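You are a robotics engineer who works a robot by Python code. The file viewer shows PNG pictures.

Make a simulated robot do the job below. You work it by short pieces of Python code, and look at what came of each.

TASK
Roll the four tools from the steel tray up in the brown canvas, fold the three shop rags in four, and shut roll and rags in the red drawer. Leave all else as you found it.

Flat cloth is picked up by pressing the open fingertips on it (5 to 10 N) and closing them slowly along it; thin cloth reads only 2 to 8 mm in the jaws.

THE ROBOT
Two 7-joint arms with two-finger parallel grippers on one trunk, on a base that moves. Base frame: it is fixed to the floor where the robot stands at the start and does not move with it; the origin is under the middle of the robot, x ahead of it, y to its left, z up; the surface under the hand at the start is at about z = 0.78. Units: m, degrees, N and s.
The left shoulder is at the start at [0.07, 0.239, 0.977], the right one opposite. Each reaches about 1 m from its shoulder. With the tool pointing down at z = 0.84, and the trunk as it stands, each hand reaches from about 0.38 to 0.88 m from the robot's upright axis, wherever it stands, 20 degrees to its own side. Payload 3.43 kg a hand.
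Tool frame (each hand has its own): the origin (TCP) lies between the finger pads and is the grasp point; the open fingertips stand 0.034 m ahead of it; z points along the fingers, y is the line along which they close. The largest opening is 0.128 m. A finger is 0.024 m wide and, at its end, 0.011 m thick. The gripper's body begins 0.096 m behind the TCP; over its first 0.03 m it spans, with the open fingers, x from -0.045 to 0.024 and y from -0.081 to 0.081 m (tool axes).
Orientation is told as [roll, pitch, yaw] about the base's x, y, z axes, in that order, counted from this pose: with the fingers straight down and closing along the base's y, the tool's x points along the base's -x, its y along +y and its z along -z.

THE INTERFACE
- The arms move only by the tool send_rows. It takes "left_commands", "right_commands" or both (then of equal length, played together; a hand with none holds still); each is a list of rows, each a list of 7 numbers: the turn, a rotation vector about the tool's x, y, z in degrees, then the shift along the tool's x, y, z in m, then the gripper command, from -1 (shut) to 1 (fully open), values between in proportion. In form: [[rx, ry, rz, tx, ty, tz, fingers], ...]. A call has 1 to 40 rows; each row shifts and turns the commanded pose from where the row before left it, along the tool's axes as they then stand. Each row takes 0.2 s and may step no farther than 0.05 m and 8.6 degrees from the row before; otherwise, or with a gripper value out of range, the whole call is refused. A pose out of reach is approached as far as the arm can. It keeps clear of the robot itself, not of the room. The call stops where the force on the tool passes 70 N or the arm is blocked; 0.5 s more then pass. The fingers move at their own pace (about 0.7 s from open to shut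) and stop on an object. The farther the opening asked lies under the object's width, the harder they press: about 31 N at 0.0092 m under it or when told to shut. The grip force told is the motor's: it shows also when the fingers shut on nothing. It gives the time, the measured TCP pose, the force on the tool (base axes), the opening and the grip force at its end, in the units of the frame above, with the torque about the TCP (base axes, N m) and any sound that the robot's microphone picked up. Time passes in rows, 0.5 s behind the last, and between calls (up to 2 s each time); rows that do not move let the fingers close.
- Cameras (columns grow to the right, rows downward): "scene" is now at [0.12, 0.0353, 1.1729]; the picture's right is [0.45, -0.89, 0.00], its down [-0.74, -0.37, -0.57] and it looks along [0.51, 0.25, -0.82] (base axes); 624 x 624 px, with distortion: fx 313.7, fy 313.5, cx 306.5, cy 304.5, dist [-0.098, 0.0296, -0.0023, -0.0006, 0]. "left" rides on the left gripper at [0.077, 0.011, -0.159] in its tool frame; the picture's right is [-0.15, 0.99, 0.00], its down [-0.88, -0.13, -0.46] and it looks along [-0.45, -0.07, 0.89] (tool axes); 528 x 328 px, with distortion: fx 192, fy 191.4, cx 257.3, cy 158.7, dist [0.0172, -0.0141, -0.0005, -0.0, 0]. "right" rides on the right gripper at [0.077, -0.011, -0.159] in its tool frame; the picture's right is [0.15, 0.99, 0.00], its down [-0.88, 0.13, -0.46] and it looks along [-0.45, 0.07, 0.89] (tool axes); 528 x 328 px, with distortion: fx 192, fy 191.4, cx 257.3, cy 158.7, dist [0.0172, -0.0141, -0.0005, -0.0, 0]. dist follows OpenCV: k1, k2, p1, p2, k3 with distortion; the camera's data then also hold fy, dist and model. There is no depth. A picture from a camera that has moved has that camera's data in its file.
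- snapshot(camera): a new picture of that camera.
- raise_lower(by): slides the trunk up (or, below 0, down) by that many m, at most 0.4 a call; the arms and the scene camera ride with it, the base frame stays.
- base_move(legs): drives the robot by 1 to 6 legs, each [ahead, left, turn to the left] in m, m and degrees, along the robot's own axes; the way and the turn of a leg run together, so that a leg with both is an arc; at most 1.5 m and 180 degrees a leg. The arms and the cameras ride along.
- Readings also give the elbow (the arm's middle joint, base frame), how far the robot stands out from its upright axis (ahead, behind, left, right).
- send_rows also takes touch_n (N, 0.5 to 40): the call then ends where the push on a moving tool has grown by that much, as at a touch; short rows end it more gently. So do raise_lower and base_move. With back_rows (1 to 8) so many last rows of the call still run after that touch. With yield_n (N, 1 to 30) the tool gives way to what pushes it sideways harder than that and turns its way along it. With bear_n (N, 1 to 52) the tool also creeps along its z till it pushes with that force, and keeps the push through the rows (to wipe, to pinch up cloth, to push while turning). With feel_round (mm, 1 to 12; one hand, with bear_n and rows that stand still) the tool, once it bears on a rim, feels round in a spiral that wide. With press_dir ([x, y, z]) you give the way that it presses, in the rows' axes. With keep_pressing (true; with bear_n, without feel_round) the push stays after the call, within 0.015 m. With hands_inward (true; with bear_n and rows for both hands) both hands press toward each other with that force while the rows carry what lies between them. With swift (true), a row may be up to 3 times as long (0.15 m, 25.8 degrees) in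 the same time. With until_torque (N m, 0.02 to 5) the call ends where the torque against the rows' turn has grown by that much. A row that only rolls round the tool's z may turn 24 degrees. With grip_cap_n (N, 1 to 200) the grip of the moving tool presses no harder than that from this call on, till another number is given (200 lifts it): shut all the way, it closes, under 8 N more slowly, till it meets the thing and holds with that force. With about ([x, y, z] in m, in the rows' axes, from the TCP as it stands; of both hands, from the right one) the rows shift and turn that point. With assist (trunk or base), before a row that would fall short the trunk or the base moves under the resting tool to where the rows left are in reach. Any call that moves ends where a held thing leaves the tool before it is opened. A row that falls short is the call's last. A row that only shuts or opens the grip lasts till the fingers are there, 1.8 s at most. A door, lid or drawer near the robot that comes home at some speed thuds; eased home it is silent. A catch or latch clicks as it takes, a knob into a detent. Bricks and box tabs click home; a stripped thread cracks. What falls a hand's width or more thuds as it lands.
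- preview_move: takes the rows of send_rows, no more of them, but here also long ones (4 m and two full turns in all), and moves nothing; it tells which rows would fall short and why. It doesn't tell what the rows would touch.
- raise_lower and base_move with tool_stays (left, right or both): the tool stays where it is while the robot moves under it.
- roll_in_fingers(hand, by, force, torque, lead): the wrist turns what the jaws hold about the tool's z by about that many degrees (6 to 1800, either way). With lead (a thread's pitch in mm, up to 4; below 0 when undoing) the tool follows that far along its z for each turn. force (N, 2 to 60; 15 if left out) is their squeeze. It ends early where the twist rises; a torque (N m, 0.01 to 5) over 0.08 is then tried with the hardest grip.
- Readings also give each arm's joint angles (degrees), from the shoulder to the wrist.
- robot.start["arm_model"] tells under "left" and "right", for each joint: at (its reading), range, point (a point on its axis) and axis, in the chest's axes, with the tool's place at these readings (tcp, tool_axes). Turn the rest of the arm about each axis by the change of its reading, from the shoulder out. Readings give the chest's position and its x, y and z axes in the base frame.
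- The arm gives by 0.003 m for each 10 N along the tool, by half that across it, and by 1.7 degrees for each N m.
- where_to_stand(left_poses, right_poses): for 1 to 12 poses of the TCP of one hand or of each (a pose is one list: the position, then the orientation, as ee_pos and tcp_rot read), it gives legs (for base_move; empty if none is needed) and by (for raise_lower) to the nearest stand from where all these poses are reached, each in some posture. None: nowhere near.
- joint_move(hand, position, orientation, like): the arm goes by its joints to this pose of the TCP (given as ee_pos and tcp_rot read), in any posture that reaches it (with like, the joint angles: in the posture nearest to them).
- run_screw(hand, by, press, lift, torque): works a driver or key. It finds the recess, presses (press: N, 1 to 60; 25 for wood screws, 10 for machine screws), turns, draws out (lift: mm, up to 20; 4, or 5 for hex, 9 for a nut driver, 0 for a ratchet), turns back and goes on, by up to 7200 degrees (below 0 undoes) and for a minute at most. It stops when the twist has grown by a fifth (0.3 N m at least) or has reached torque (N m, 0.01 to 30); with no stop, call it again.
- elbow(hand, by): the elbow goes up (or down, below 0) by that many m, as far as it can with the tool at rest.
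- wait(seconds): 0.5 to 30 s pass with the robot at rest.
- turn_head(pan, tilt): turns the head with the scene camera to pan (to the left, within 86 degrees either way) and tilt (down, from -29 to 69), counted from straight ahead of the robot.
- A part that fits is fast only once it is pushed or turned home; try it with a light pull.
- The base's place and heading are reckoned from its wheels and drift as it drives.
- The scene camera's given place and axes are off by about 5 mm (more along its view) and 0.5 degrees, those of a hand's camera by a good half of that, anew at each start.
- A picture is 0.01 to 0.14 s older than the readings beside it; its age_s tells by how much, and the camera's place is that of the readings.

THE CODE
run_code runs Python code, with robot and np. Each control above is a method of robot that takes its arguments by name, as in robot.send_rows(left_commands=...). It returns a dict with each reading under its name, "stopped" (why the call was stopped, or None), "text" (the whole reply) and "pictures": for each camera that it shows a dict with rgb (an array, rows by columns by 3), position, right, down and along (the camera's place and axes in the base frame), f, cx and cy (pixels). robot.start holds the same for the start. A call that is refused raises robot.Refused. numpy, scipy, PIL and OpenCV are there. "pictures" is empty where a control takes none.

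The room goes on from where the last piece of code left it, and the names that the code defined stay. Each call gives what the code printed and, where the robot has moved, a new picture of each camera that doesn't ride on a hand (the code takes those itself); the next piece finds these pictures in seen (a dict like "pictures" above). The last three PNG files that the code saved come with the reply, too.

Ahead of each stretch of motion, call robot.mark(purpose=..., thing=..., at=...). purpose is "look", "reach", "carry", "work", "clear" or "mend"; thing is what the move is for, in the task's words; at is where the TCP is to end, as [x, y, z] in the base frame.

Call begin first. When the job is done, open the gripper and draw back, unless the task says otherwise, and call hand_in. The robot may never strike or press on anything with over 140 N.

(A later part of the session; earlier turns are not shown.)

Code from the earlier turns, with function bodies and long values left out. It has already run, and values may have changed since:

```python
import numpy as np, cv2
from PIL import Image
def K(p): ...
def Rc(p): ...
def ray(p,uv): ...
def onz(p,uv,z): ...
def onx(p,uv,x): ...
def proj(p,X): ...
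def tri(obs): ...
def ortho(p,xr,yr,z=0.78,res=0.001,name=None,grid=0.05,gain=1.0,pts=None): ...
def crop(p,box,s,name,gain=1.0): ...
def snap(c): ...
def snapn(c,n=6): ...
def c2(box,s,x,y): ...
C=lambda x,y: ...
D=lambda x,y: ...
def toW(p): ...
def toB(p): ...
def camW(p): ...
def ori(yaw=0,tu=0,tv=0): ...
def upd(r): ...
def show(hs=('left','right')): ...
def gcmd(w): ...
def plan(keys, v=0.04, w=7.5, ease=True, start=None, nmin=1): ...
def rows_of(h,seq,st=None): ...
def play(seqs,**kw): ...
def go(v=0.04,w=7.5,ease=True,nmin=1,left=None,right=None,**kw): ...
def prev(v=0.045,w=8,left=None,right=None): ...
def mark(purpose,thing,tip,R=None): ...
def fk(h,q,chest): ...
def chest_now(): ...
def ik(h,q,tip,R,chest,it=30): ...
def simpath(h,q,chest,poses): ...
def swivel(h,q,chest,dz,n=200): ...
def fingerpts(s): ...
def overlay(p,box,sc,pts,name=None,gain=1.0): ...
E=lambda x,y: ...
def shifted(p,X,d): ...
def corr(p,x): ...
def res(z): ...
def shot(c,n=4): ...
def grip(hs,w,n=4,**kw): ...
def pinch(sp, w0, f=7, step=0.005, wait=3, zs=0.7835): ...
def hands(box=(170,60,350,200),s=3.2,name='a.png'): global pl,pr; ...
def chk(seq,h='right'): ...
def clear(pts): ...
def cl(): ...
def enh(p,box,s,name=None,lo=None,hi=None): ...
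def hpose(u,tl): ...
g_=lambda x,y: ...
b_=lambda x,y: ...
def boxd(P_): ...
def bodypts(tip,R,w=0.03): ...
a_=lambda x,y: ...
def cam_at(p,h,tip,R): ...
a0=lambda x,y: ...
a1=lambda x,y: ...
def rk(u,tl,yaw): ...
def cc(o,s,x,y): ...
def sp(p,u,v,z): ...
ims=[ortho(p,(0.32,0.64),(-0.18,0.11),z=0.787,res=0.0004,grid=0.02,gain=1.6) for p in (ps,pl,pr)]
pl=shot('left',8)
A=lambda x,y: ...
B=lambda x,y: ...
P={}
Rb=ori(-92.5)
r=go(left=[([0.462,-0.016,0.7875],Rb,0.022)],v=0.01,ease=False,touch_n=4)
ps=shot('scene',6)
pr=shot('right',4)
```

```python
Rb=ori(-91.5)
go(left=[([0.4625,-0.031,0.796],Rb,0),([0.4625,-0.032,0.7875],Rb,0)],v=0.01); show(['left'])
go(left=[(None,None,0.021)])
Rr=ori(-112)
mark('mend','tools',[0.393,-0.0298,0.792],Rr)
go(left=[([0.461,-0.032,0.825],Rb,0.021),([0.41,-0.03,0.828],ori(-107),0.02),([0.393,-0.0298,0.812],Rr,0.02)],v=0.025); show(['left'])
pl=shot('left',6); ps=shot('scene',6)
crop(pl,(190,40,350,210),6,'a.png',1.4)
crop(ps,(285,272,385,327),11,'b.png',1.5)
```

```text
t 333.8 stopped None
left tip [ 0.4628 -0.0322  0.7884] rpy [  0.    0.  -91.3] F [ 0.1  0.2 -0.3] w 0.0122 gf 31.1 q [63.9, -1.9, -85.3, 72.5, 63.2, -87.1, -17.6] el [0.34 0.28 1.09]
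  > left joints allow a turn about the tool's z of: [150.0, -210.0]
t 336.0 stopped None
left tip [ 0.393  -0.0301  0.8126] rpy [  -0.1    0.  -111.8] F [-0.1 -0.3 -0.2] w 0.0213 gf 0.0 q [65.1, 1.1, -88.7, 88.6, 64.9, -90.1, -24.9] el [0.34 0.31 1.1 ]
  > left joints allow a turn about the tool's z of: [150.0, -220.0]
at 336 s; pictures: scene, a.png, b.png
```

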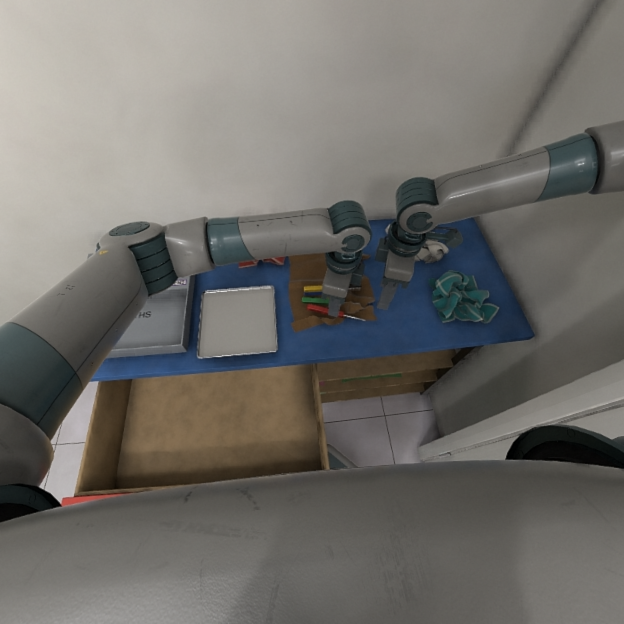

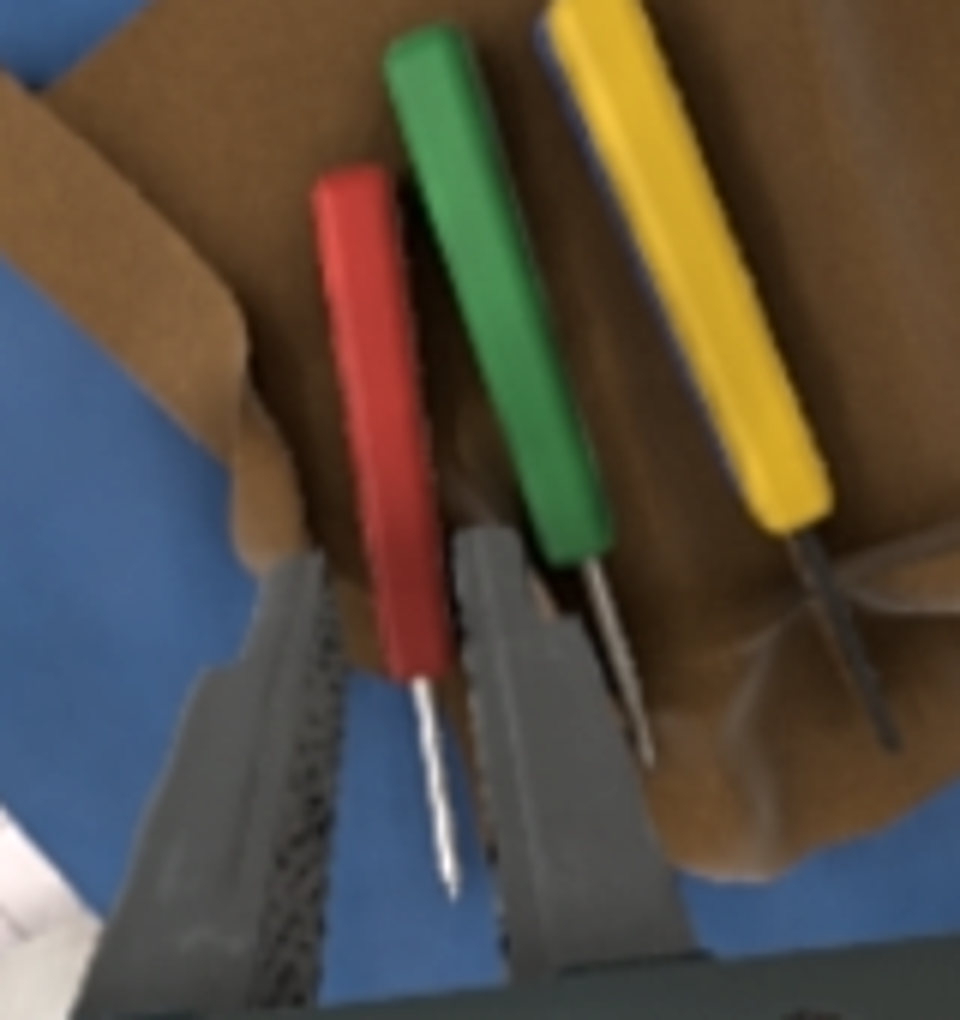

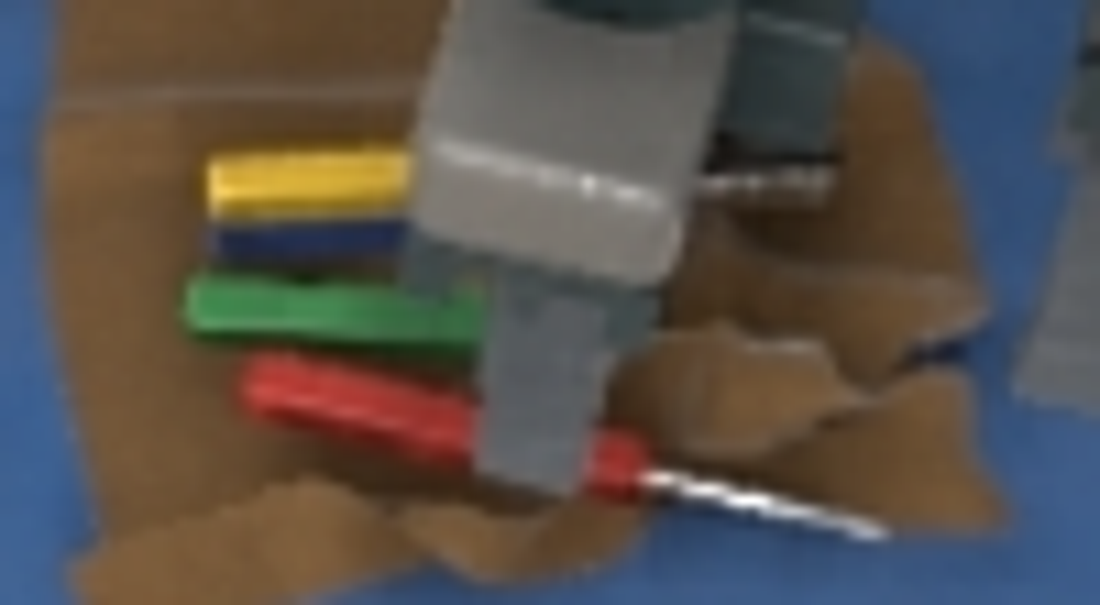

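```python
r=go(left=[([0.3932,-0.0298,0.7915],Rr,0.02)],v=0.01,ease=False,touch_n=4); show(['left'])
if not r['stopped']:
    go(left=[(None,None,0.0)],grip_cap_n=14); show(['left'])
    go(left=[([0.394,-0.0298,0.812],Rr,0)],v=0.012); show(['left'])
pl=shot('left',4); ps=shot('scene',6)
crop(pl,(190,40,350,210),5,'a.png',1.4)
crop(ps,(285,272,385,327),11,'b.png',1.5)
```

```text
t 337.3 stopped None
left tip [ 0.3927 -0.0296  0.7919] rpy [   0.2    0.1 -112.3] F [0.  0.  1.3] w 0.0213 gf 0.1 q [63.7, 1.0, -89.9, 87.3, 63.2, -88.4, -26.0] el [0.34 0.3  1.09]
  > left joints allow a turn about the tool's z of: [150.0, -220.0]
t 338.1 stopped None
left tip [ 0.3928 -0.0299  0.7913] rpy [   0.1    0.2 -112.2] F [0.  0.  0.5] w 0.0133 gf 11.7 q [63.7, 0.9, -89.9, 87.0, 63.3, -88.4, -26.1] el [0.34 0.3  1.09]
  > left joints allow a turn about the tool's z of: [150.0, -220.0]
t 339.3 stopped None
left tip [ 0.3937 -0.0291  0.8118] rpy [   0.1   -0.2 -111.9] F [ 0.2 -0.1 -0.6] w 0.0133 gf 11.7 q [64.9, 1.4, -88.5, 88.8, 64.6, -89.9, -25.1] el [0.34 0.31 1.1 ]
  > left joints allow a turn about the tool's z of: [150.0, -220.0]
at 339 s; pictures: scene, a.png, b.png
```

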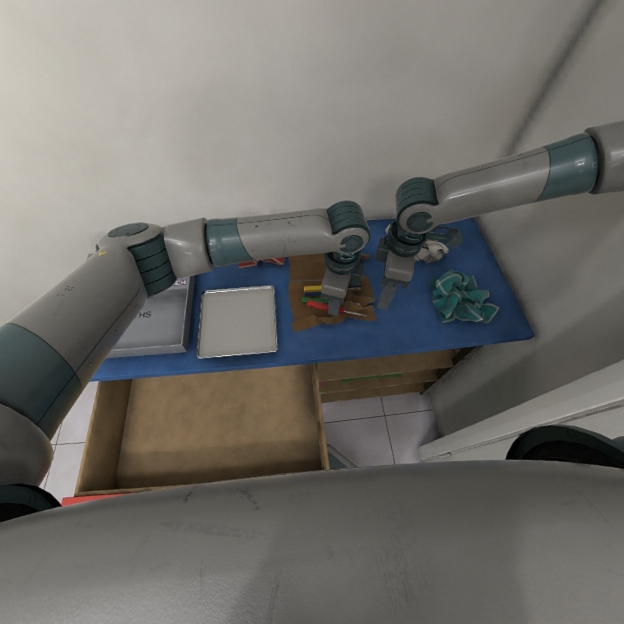

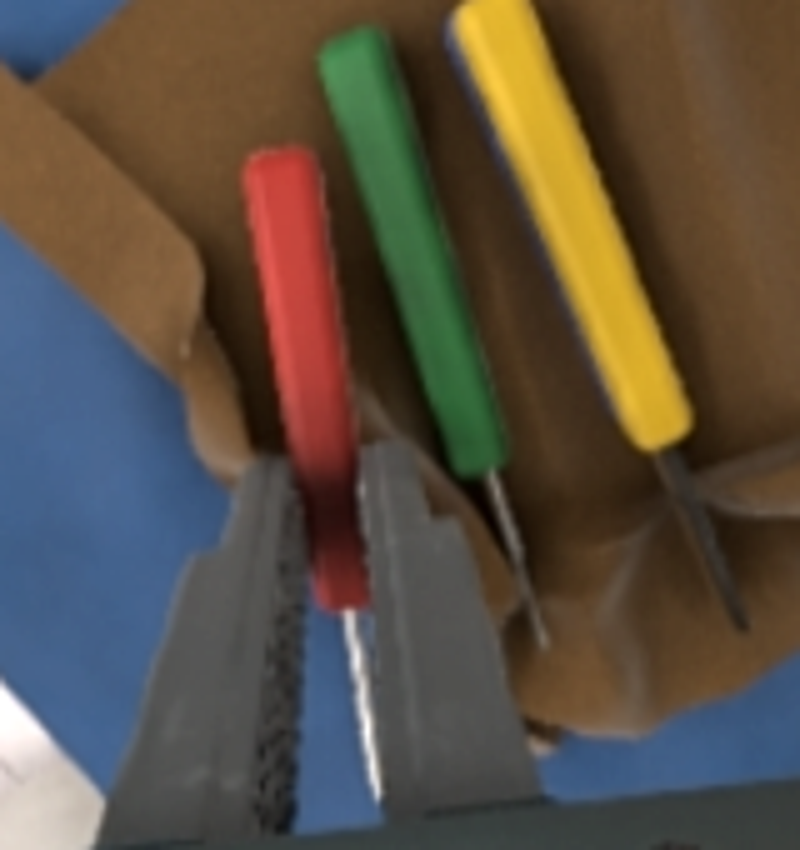

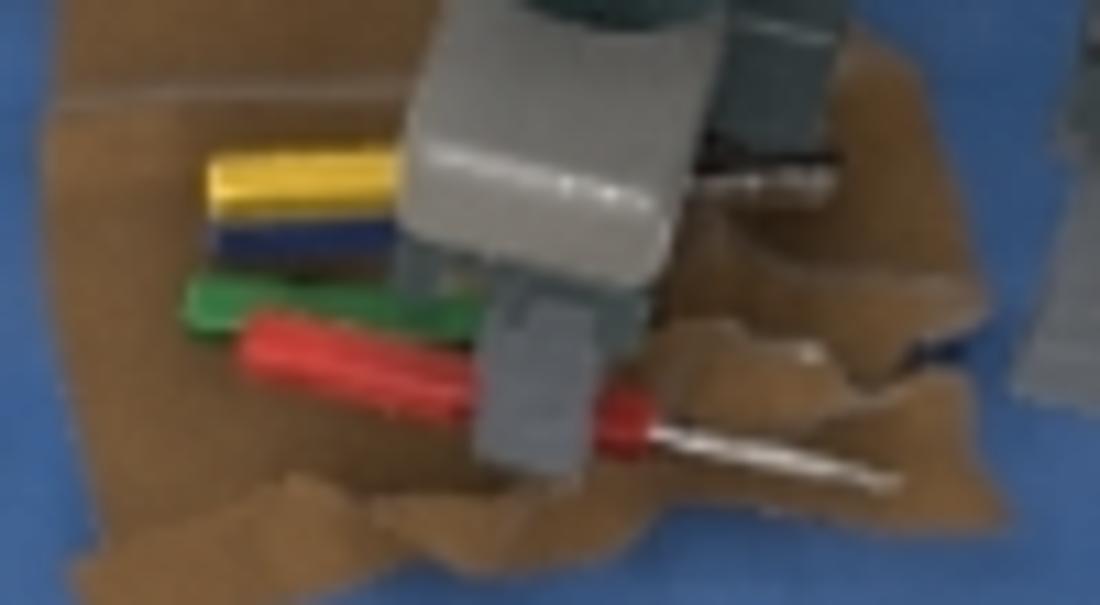

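```python
Rg=ori(-99.3,0,3)
mark('mend','tools',[0.4277,-0.027,0.8025],Rg)
go(left=[([0.41,-0.028,0.818],ori(-104,0,2),0),([0.4272,-0.027,0.812],Rg,0),([0.4277,-0.027,0.8025],Rg,0)],v=0.014); show(['left'])
go(left=[(None,None,0.02)])
R=ori(-93)
go(left=[([0.4285,-0.026,0.826],ori(-98,0,2),0.022),([0.4465,-0.008,0.828],R,0.058)],v=0.022); show(['left'])
pl=shot('left',6); ps=shot('scene',6)
crop(pl,(190,60,330,210),6,'a.png',1.4)
crop(ps,(285,272,385,327),11,'b.png',1.5)
ortho(pl,(0.38,0.52),(-0.13,0.09),z=0.803,res=0.00025,grid=0.01,gain=1.4,name='c.png')
```

```text
t 340.6 stopped None
left tip [ 0.4283 -0.0274  0.8028] rpy [ -0.4   3.  -99.5] F [ 0.  -0.2  0.1] w 0.0133 gf 11.6 q [64.9, -1.5, -87.4, 79.7, 63.9, -91.4, -18.9] el [0.34 0.29 1.1 ]
  > left joints allow a turn about the tool's z of: [150.0, -210.0]
t 342.5 stopped None
left tip [ 0.4467 -0.0084  0.8282] rpy [ -0.5  -0.2 -93. ] F [-0.2 -0.7 -0.3] w 0.0578 gf 0.0 q [66.3, 2.6, -84.3, 82.5, 66.2, -90.9, -14.9] el [0.35 0.32 1.11]
  > left joints allow a turn about the tool's z of: [160.0, -210.0]
at 342 s; pictures: scene, a.png, b.png, c.png
```

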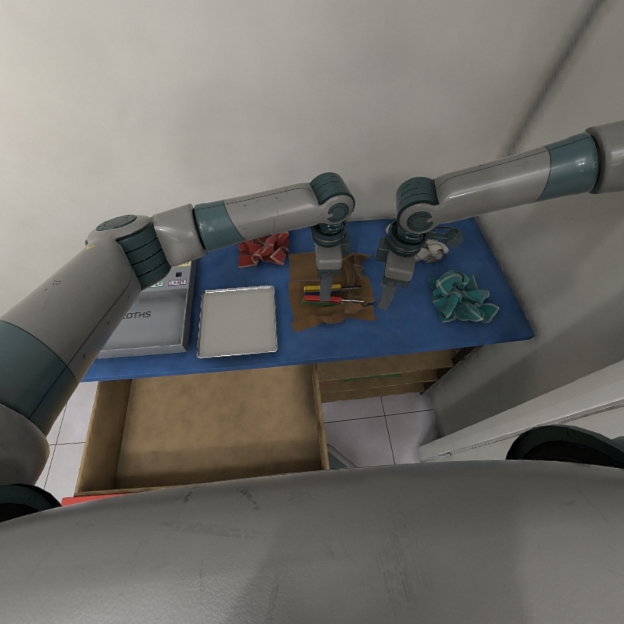

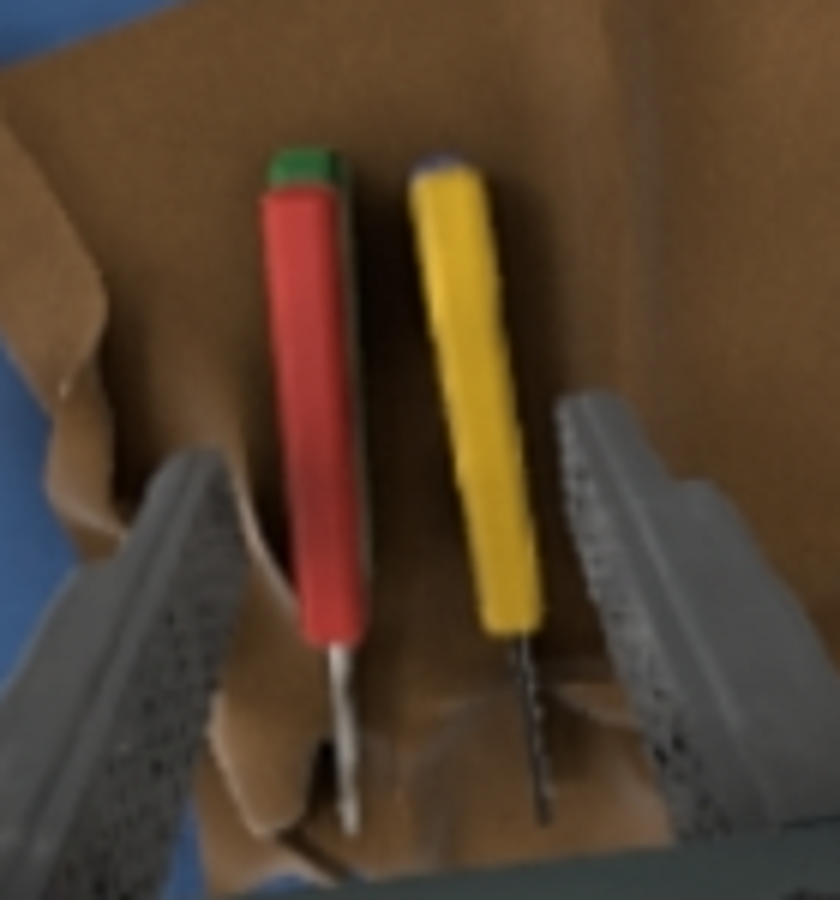

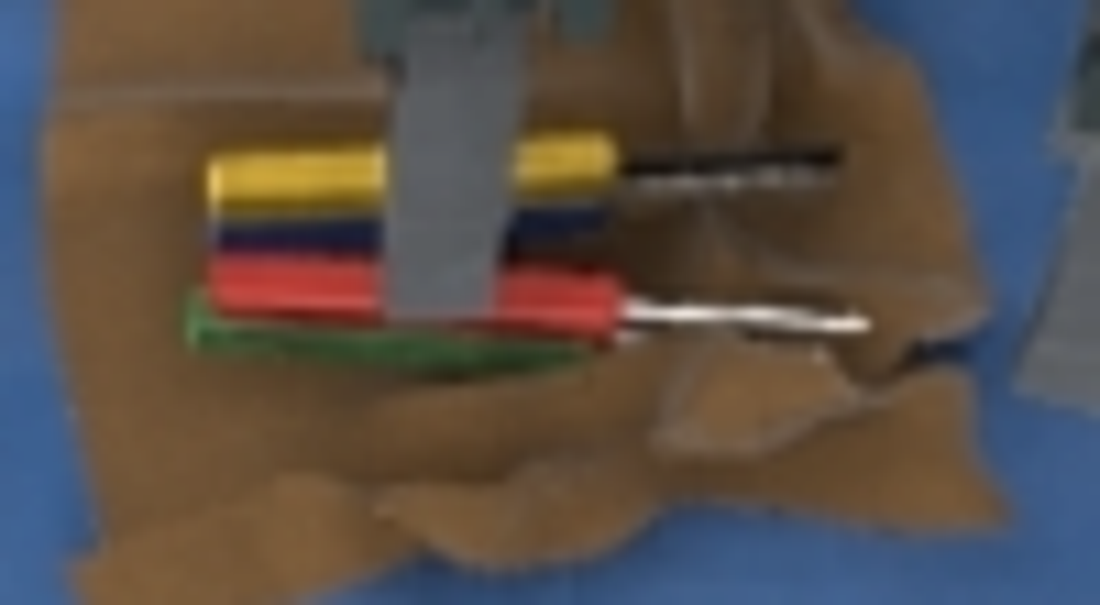

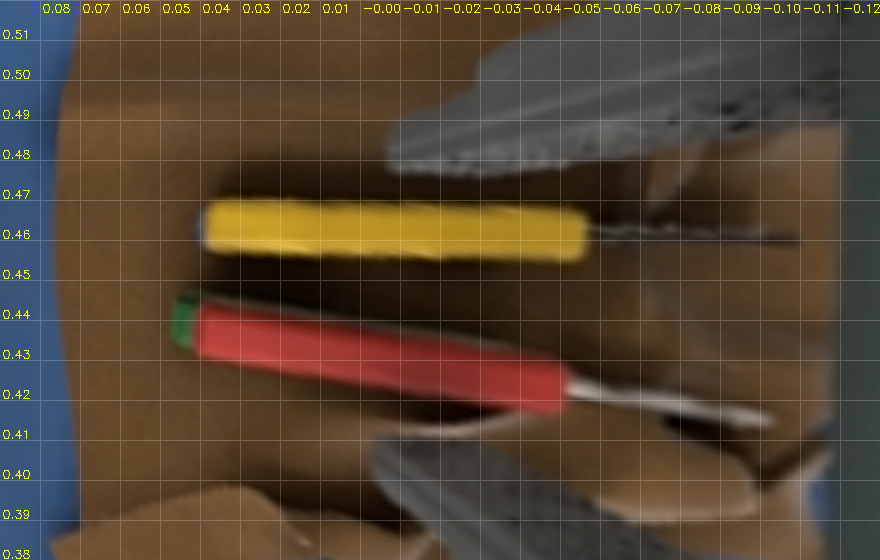

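```python
R=ori(-92)
mark('mend','tools',[0.449,-0.012,0.788],R)
r=go(left=[([0.4465,-0.012,0.812],R,0.058)],v=0.02,ease=False)
r=go(left=[([0.4465,-0.012,0.7885],R,0.058)],v=0.01,ease=False,touch_n=4); show(['left'])
if not r['stopped']:
    ws=np.linspace(0.058,0.026,7)[1:]
    play({'left':[(np.array([0.4465+0.003*(i+1)/6,-0.012,0.7885]),R,w_) for i,w_ in enumerate(ws)]},grip_cap_n=6); show(['left'])
pl=shot('left',4); ps=shot('scene',6)
crop(pl,(190,40,340,210),5,'a.png',1.4)
crop(ps,(285,272,385,327),11,'b.png',1.5)
```

```text
t 344.6 stopped None
left tip [ 0.4465 -0.0127  0.7902] rpy [  0.2  -0.2 -92. ] F [1.  0.5 2.7] w 0.0578 gf 0.0 q [63.5, 1.7, -85.9, 79.4, 63.1, -87.8, -15.1] el [0.34 0.31 1.09]
  > left joints allow a turn about the tool's z of: [160.0, -210.0]
t 346.8 stopped None
left tip [ 0.4493 -0.0118  0.7871] rpy [ -0.5   0.1 -92.1] F [-0.6  0.   0.3] w 0.0281 gf 0.5 q [63.5, 1.3, -85.8, 77.9, 63.6, -87.8, -16.4] el [0.34 0.31 1.09]
  > left joints allow a turn about the tool's z of: [160.0, -210.0]
at 347 s; pictures: scene, a.png, b.png
```

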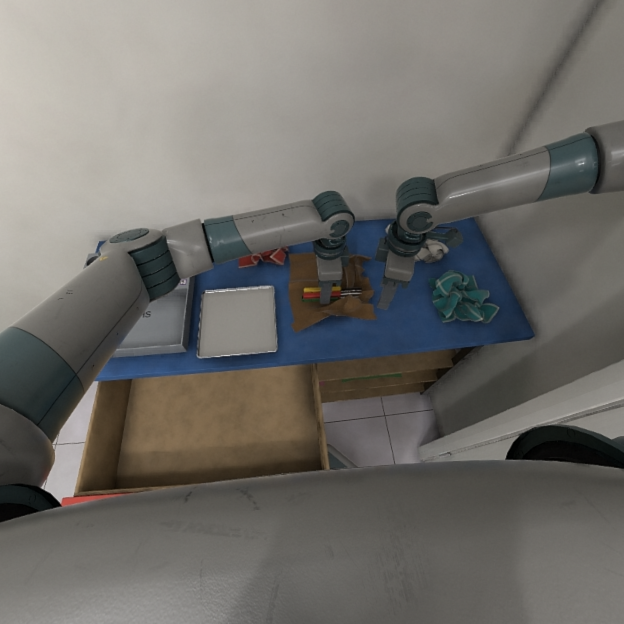

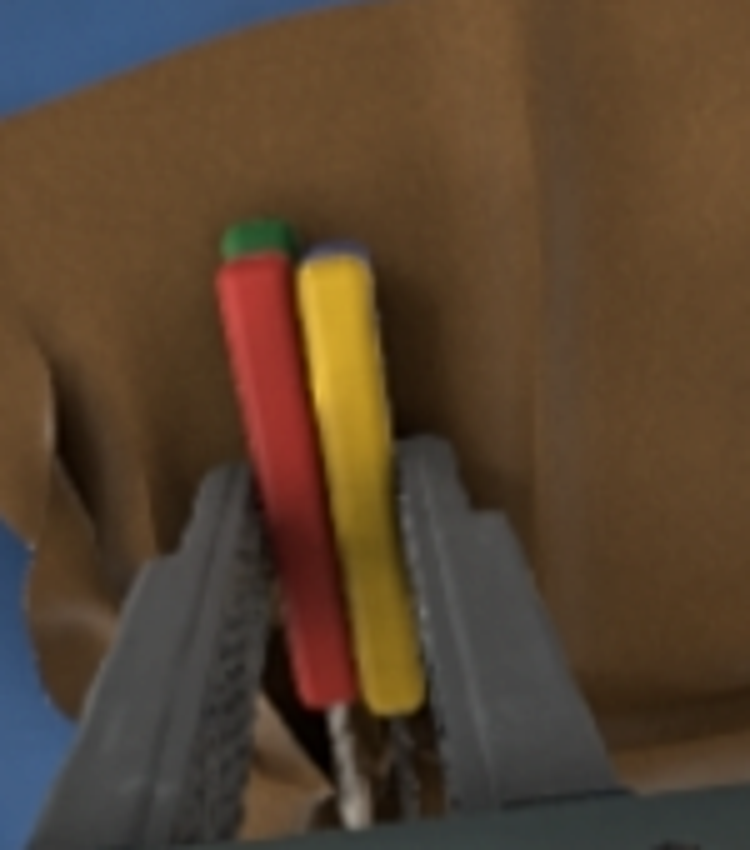

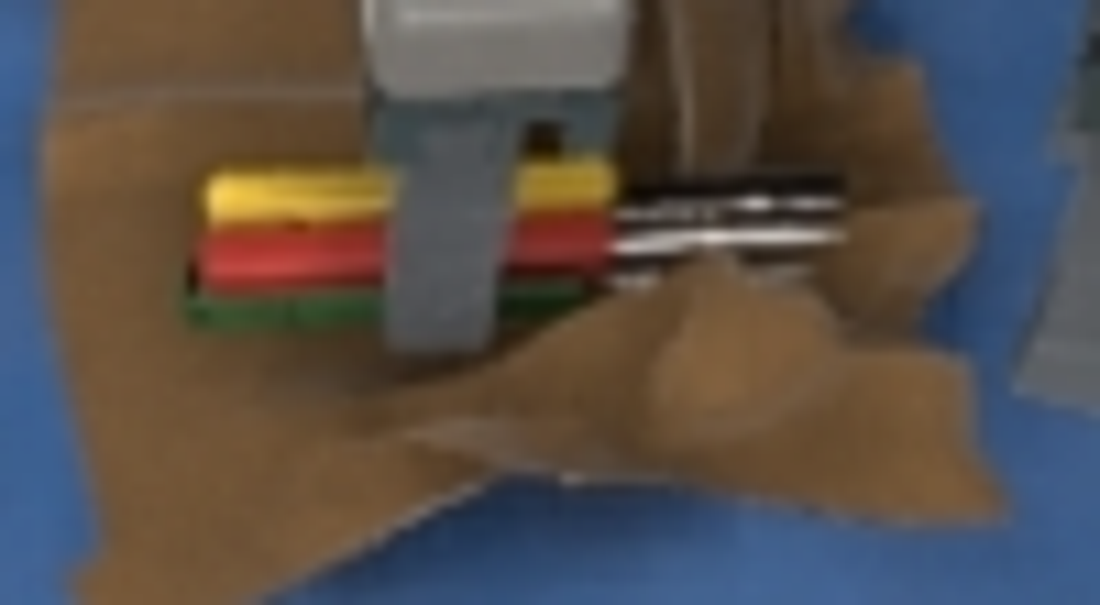

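```python
mark('work','brown canvas',[0.367,0.061,0.782],ori(-38))
go(left=[(None,None,0.04)],grip_cap_n=200)
keys={'left':[([0.449,-0.011,0.828],R,0.042),([0.41,0.035,0.842],ori(-62),0.046),([0.367,0.061,0.822],ori(-38),0.048)],
      'right':[([0.389,-0.141,0.853],ori(68),0.05),([0.385,-0.135,0.842],ori(56),0.05),([0.379,-0.125,0.822],ori(46),0.05)]}
sq=plan(keys,v=0.03)
c_,e_=chk(sq['right'])
if c_>0.02:
    play(sq); show(['left','right'])
    hands((150,50,370,230),4,'b.png')
    ims=[ortho(p,(0.33,0.47),(-0.17,0.11),z=0.784,res=0.0003,grid=0.02,gain=1.5) for p in (pl,pr)]
    Image.fromarray(np.vstack(ims)).save('a.png')
```

```text
right clear 0.037 err 0.000 [  89.   41. -121.  117.   74.  -62.   35.]
t 350.0 stopped None
left tip [0.3664 0.0616 0.8223] rpy [ -0.2   0.1 -37.7] F [-0.3 -0.  -0.1] w 0.0464 gf 0.1 q [56.2, 12.7, -78.0, 105.1, 58.7, -101.0, 47.6] el [0.31 0.39 1.05]
right tip [ 0.3793 -0.1245  0.8222] rpy [ 0.  -0.1 45.9] F [-0.6  0.   0.7] w 0.0498 gf 0.0 q [89.1, 41.4, -120.5, 117.6, 73.4, -63.0, 34.9] el [ 0.29 -0.41  1.25]
  > left joints allow a turn about the tool's z of: [230.0, -130.0]
  > right joints allow a turn about the tool's z of: [140.0, -210.0]
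at 350 s; pictures: scene, b.png, a.png
```

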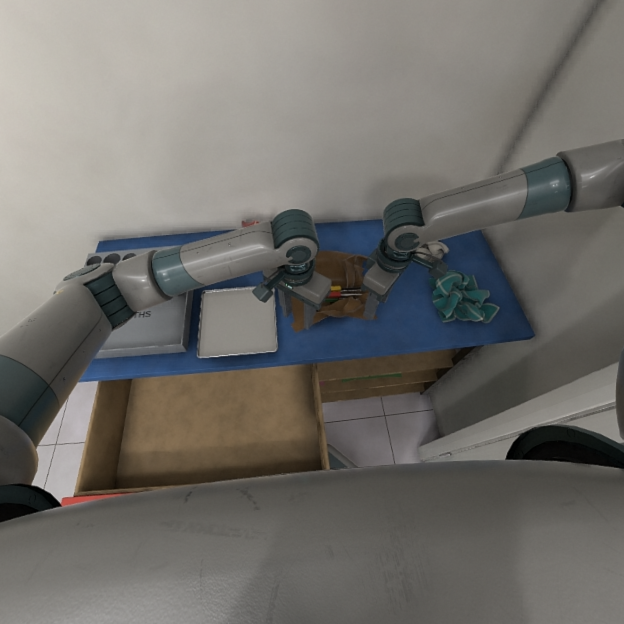

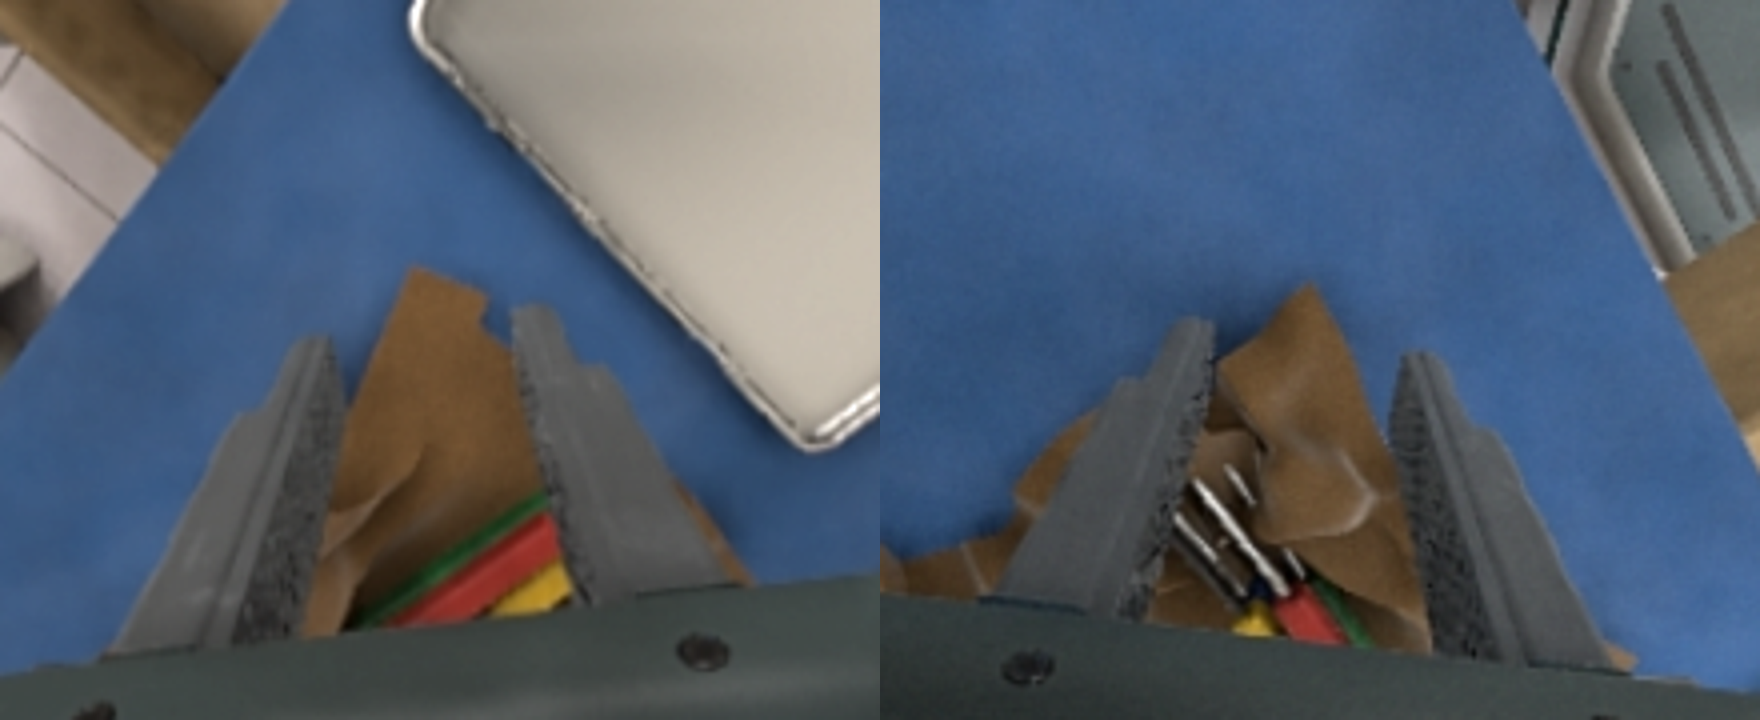

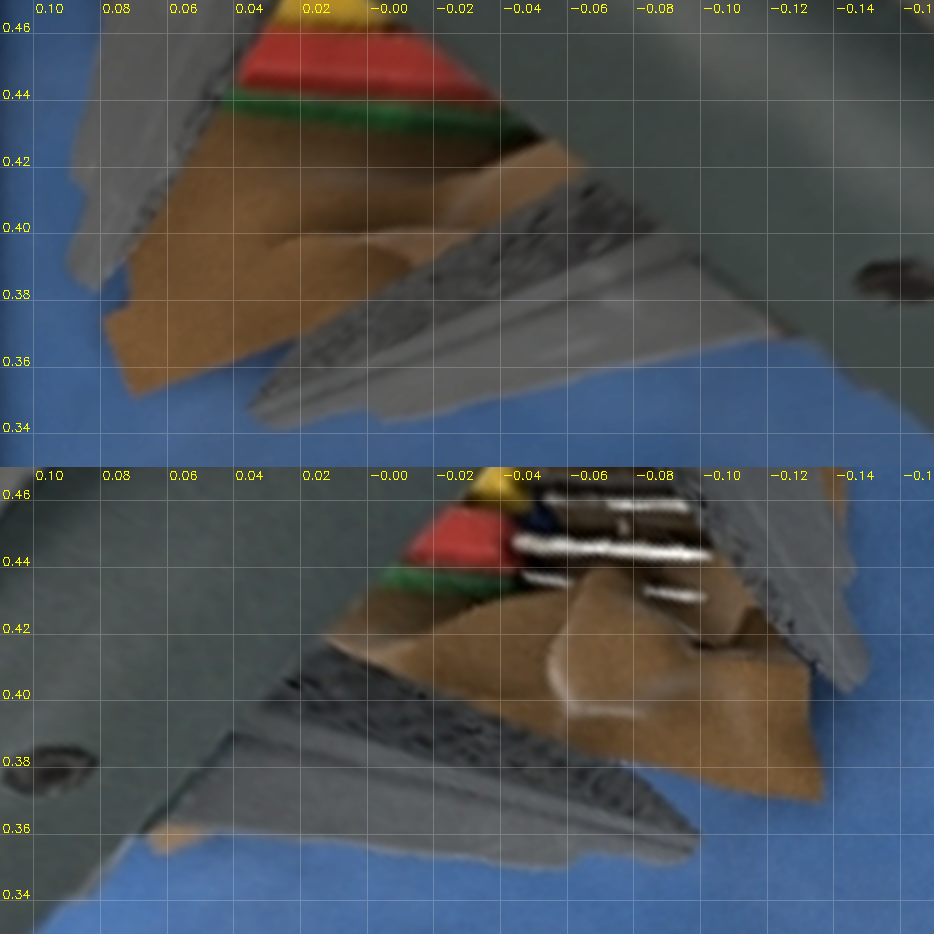

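```python
RL=ori(-36); RR=ori(45)
pinch({'left':((0.3625,0.062),RL,0),'right':((0.380,-0.127),RR,0)},0.048,f=7,step=0.007,wait=2)
go(left=[(None,None,0)],right=[(None,None,0)],nmin=1); show(['left','right'])
keys={'left':[([0.361,0.064,0.792],ori(-40),0),([0.36,0.067,0.796],ori(-50),0)],
      'right':[([0.372,-0.132,0.794],ori(47),0),([0.338,-0.146,0.796],ori(55),0)]}
sq=plan(keys,v=0.014)
c_,e_=chk(sq['right'])
if c_>0.02:
    play(sq); show(['left','right']); cl()
    ps=shot('scene',6); ortho(ps,(0.32,0.64),(-0.19,0.11),z=0.787,res=0.0004,grid=0.02,gain=1.6,name='a.png')
    hands((130,50,390,230),3.4,'b.png')
```

```text
t 364.6 stopped None
left tip [0.3623 0.0613 0.7798] rpy [  0.    0.  -36.2] F [-0.4 -0.3  7.3] w 0.0027 gf 10.1 q [53.0, 12.7, -79.9, 102.0, 54.6, -97.5, 47.1] el [0.29 0.39 1.03]
right tip [ 0.38  -0.127  0.78 ] rpy [ 0.1  0.  44.5] F [-0.2  0.5  6.1] w 0.0019 gf 28.2 q [84.6, 40.2, -121.3, 113.6, 70.1, -60.4, 35.7] el [ 0.3  -0.4   1.23]
  > left joints allow a turn about the tool's z of: [230.0, -140.0]
  > right joints allow a turn about the tool's z of: [140.0, -210.0]
t 364.9 stopped None
left tip [0.3623 0.0613 0.7798] rpy [  0.    0.  -36.2] F [-0.4 -0.5  6.6] w 0.0027 gf 9.9 q [53.0, 12.7, -79.9, 102.1, 54.6, -97.5, 47.1] el [0.29 0.39 1.03]
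right tip [ 0.38  -0.127  0.78 ] rpy [ 0.1  0.  44.5] F [-0.4  0.4  5.4] w 0.0019 gf 27.8 q [84.6, 40.2, -121.3, 113.6, 70.1, -60.4, 35.7] el [ 0.3  -0.4   1.23]
  > left joints allow a turn about the tool's z of: [230.0, -140.0]
  > right joints allow a turn about the tool's z of: [140.0, -210.0]
right clear 0.027 err 0.000 [  86.   45. -123.  122.   67.  -62.   29.]
t 366.7 stopped None
left tip [0.36   0.0669 0.7933] rpy [ -0.1   0.3 -49.7] F [ 0.1 -0.8 -0.4] w 0.0027 gf 10.4 q [55.5, 13.7, -81.5, 104.2, 57.3, -97.2, 35.7] el [0.3  0.4  1.04]
right tip [ 0.3382 -0.1469  0.7937] rpy [-0.1  0.2 55.3] F [0.9 0.6 0.8] w 0.0019 gf 28.4 q [86.3, 44.6, -123.6, 122.1, 66.1, -61.9, 29.6] el [ 0.28 -0.43  1.24]
  > left joints allow a turn about the tool's z of: [220.0, -150.0]
  > right joints allow a turn about the tool's z of: [150.0, -210.0]
clear now 0.026 stands out [0.54, 0.3, 0.37, 0.6] chest [-0.1125  0.0865  1.2766]
at 367 s; pictures: scene, a.png, b.png
```

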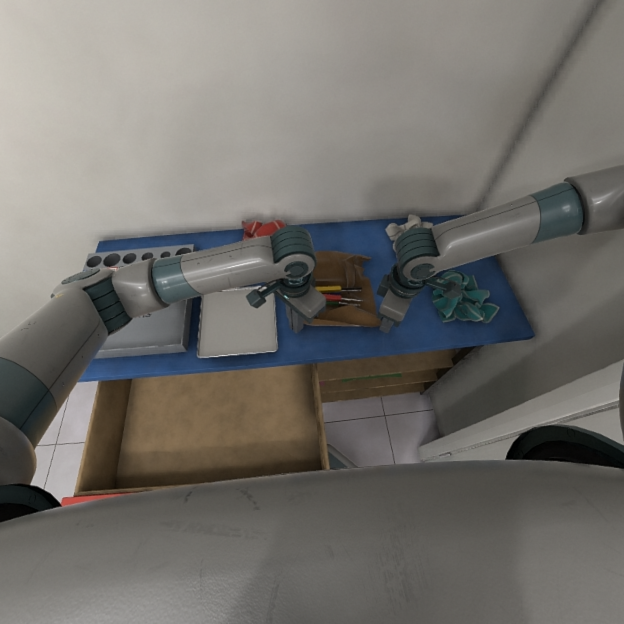

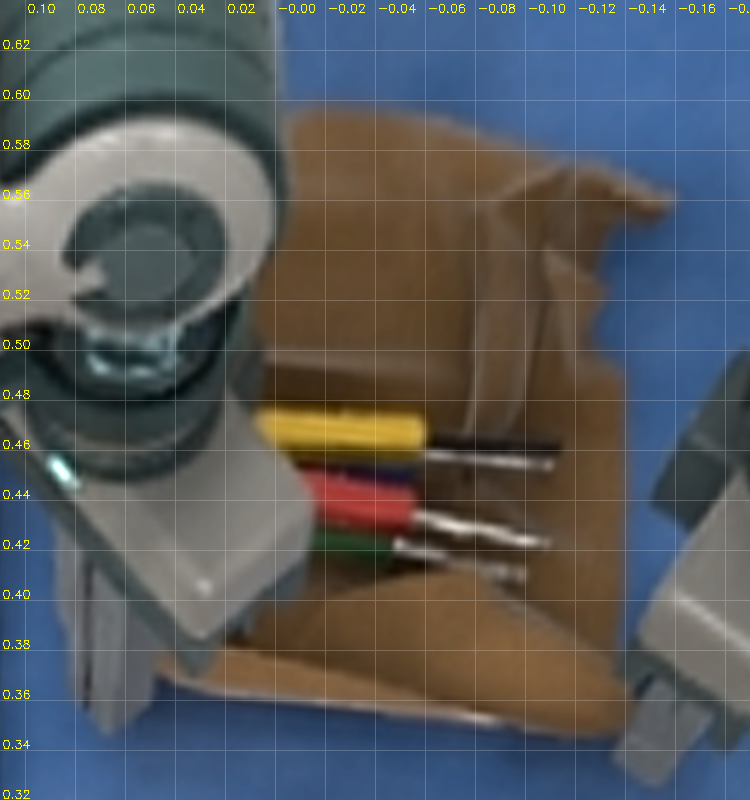

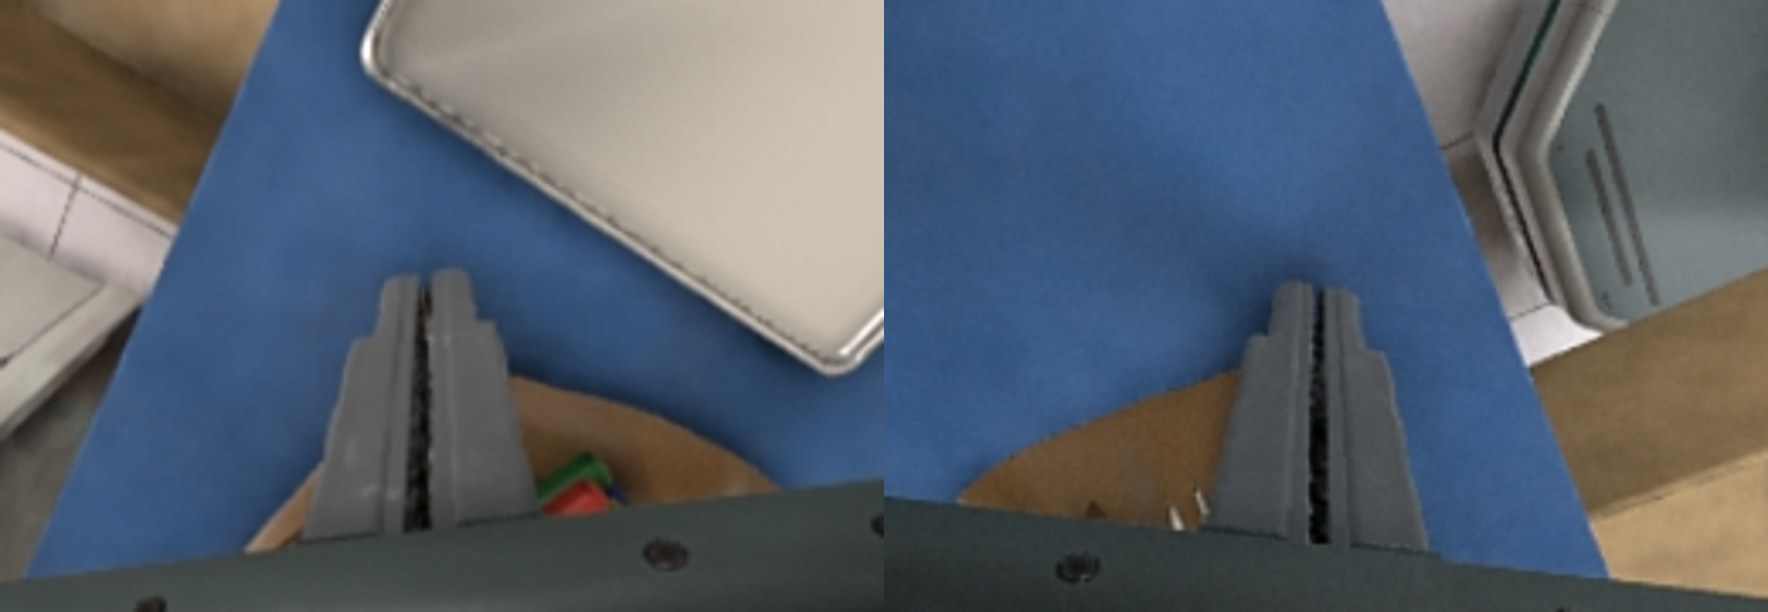

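```python
mark('work','brown canvas',[0.478,0.067,0.805],ori(-90))
pathL=[(0.385,0.828,-62),(0.422,0.846,-78),(0.455,0.838,-88),(0.474,0.818,-90)]
pathR=[(0.366,0.828,66),(0.410,0.848,80),(0.450,0.840,88),(0.474,0.818,90)]
keys={'left':[([u,0.067,z],ori(y),0) for u,z,y in pathL],'right':[([u,-0.145,z],ori(y),0) for u,z,y in pathR]}
sq=plan(keys,v=0.013)
c_,e_=chk(sq['right'])
if c_>0.02:
    play(sq); show(['left','right']); cl()
    ps=shot('scene',6); crop(ps,(280,235,395,325),9,'a.png',1.6)
    hands((130,50,390,230),3.4,'b.png')
```

```text
right clear 0.028 err 0.000 [  91.   37. -122.   99.   85.  -59.  -27.]
t 370.1 stopped None
left tip [0.4741 0.0676 0.8182] rpy [  0.2  -0.2 -90.1] F [-0.2 -0.8  0.4] w 0.0027 gf 9.9 q [65.6, 11.3, -83.3, 85.9, 65.6, -89.4, -17.2] el [0.34 0.38 1.11]
right tip [ 0.4738 -0.1449  0.8181] rpy [-0.4 -0.1 89.9] F [-0.5  0.4  0.6] w 0.0019 gf 27.7 q [91.4, 37.3, -122.7, 100.0, 84.4, -58.1, -25.4] el [ 0.31 -0.39  1.27]
  > left joints allow a turn about the tool's z of: [160.0, -210.0]
  > right joints allow a turn about the tool's z of: [200.0, -140.0]
clear now 0.070 stands out [0.66, 0.3, 0.36, 0.56] chest [-0.1117  0.0867  1.2783]
at 370 s; pictures: scene, a.png, b.png
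```

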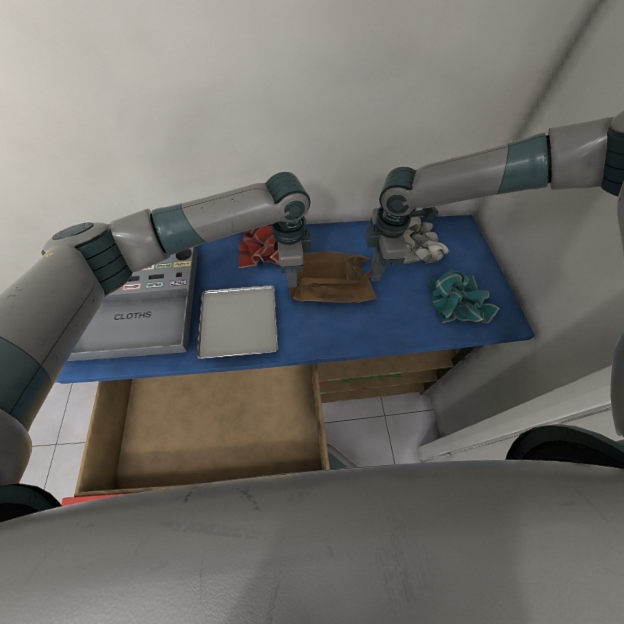

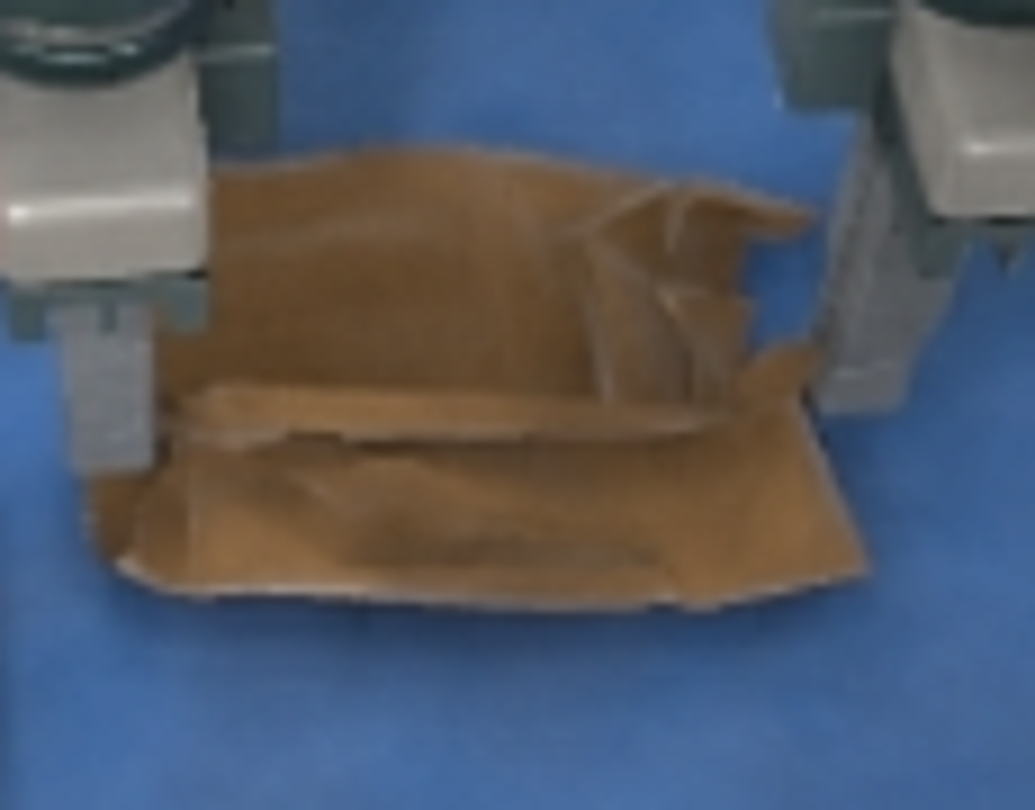

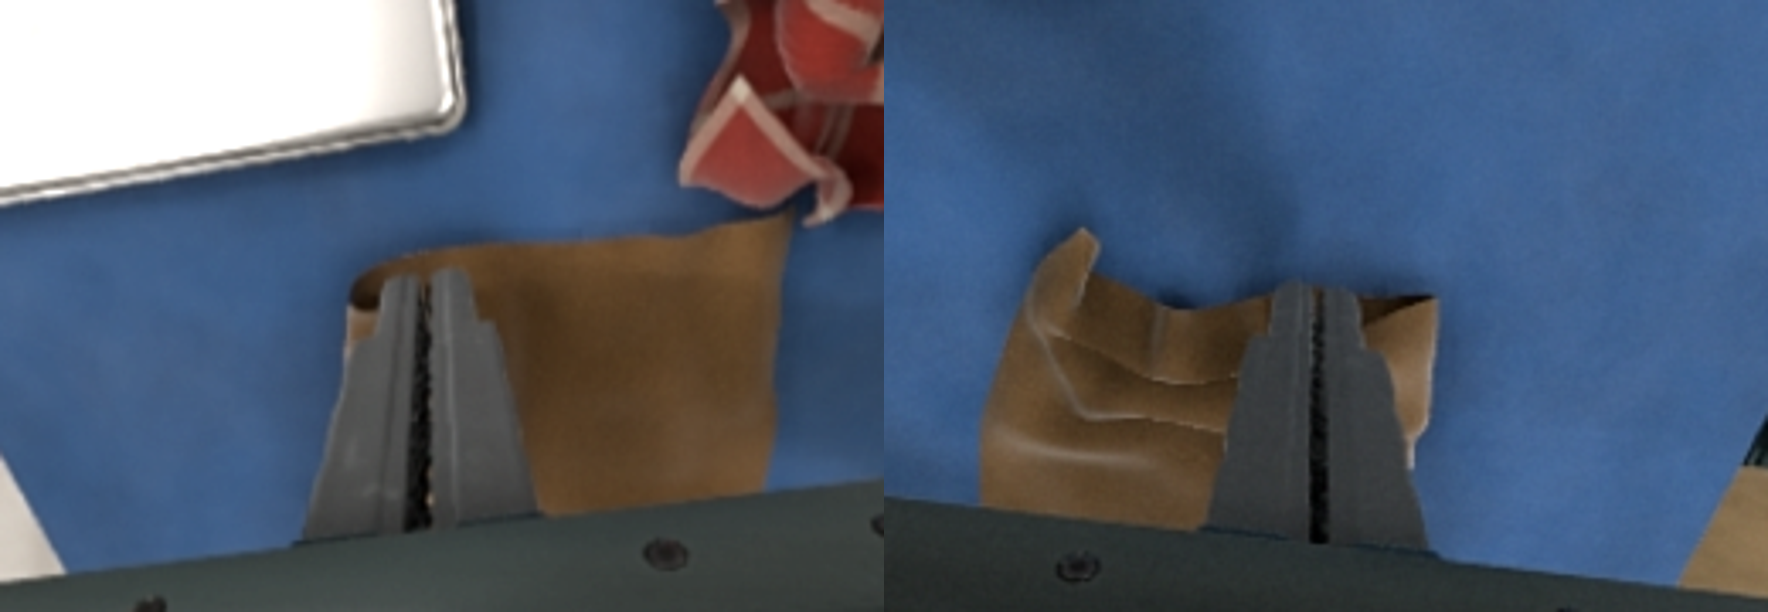

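```python
mark('work','brown canvas',[0.486,0.067,0.795],ori(-90))
keys={'left':[([0.484,0.067,0.808],ori(-90),0),([0.486,0.067,0.795],ori(-90),0)],'right':[([0.486,-0.144,0.808],ori(90),0),([0.490,-0.144,0.795],ori(90),0)]}
go(**keys,v=0.008); show(['left','right'])
ps=shot('scene',6); crop(ps,(280,235,395,325),9,'a.png',1.6)
hands((130,50,390,230),3.4,'b.png')
ims=[ortho(p,(0.39,0.64),(-0.19,0.11),z=0.785,res=0.0005,grid=0.02,gain=1.5) for p in (ps,pl,pr)]
Image.fromarray(np.hstack(ims)).save('c.png')
```

```text
t 371.8 stopped None
left tip [0.4857 0.0668 0.7958] rpy [  0.2  -0.3 -90.1] F [ 0.  -0.2  2. ] w 0.0027 gf 10.1 q [64.4, 10.3, -83.8, 81.5, 64.6, -87.1, -20.1] el [0.34 0.37 1.1 ]
right tip [ 0.4903 -0.1441  0.7949] rpy [ 0.2  0.3 89.9] F [0.2 0.6 0.8] w 0.0019 gf 27.5 q [88.5, 35.1, -122.1, 94.2, 85.6, -57.5, -28.8] el [ 0.32 -0.37  1.25]
  > left joints allow a turn about the tool's z of: [150.0, -230.0]
  > right joints allow a turn about the tool's z of: [200.0, -140.0]
at 372 s; pictures: scene, a.png, b.png, c.png
```

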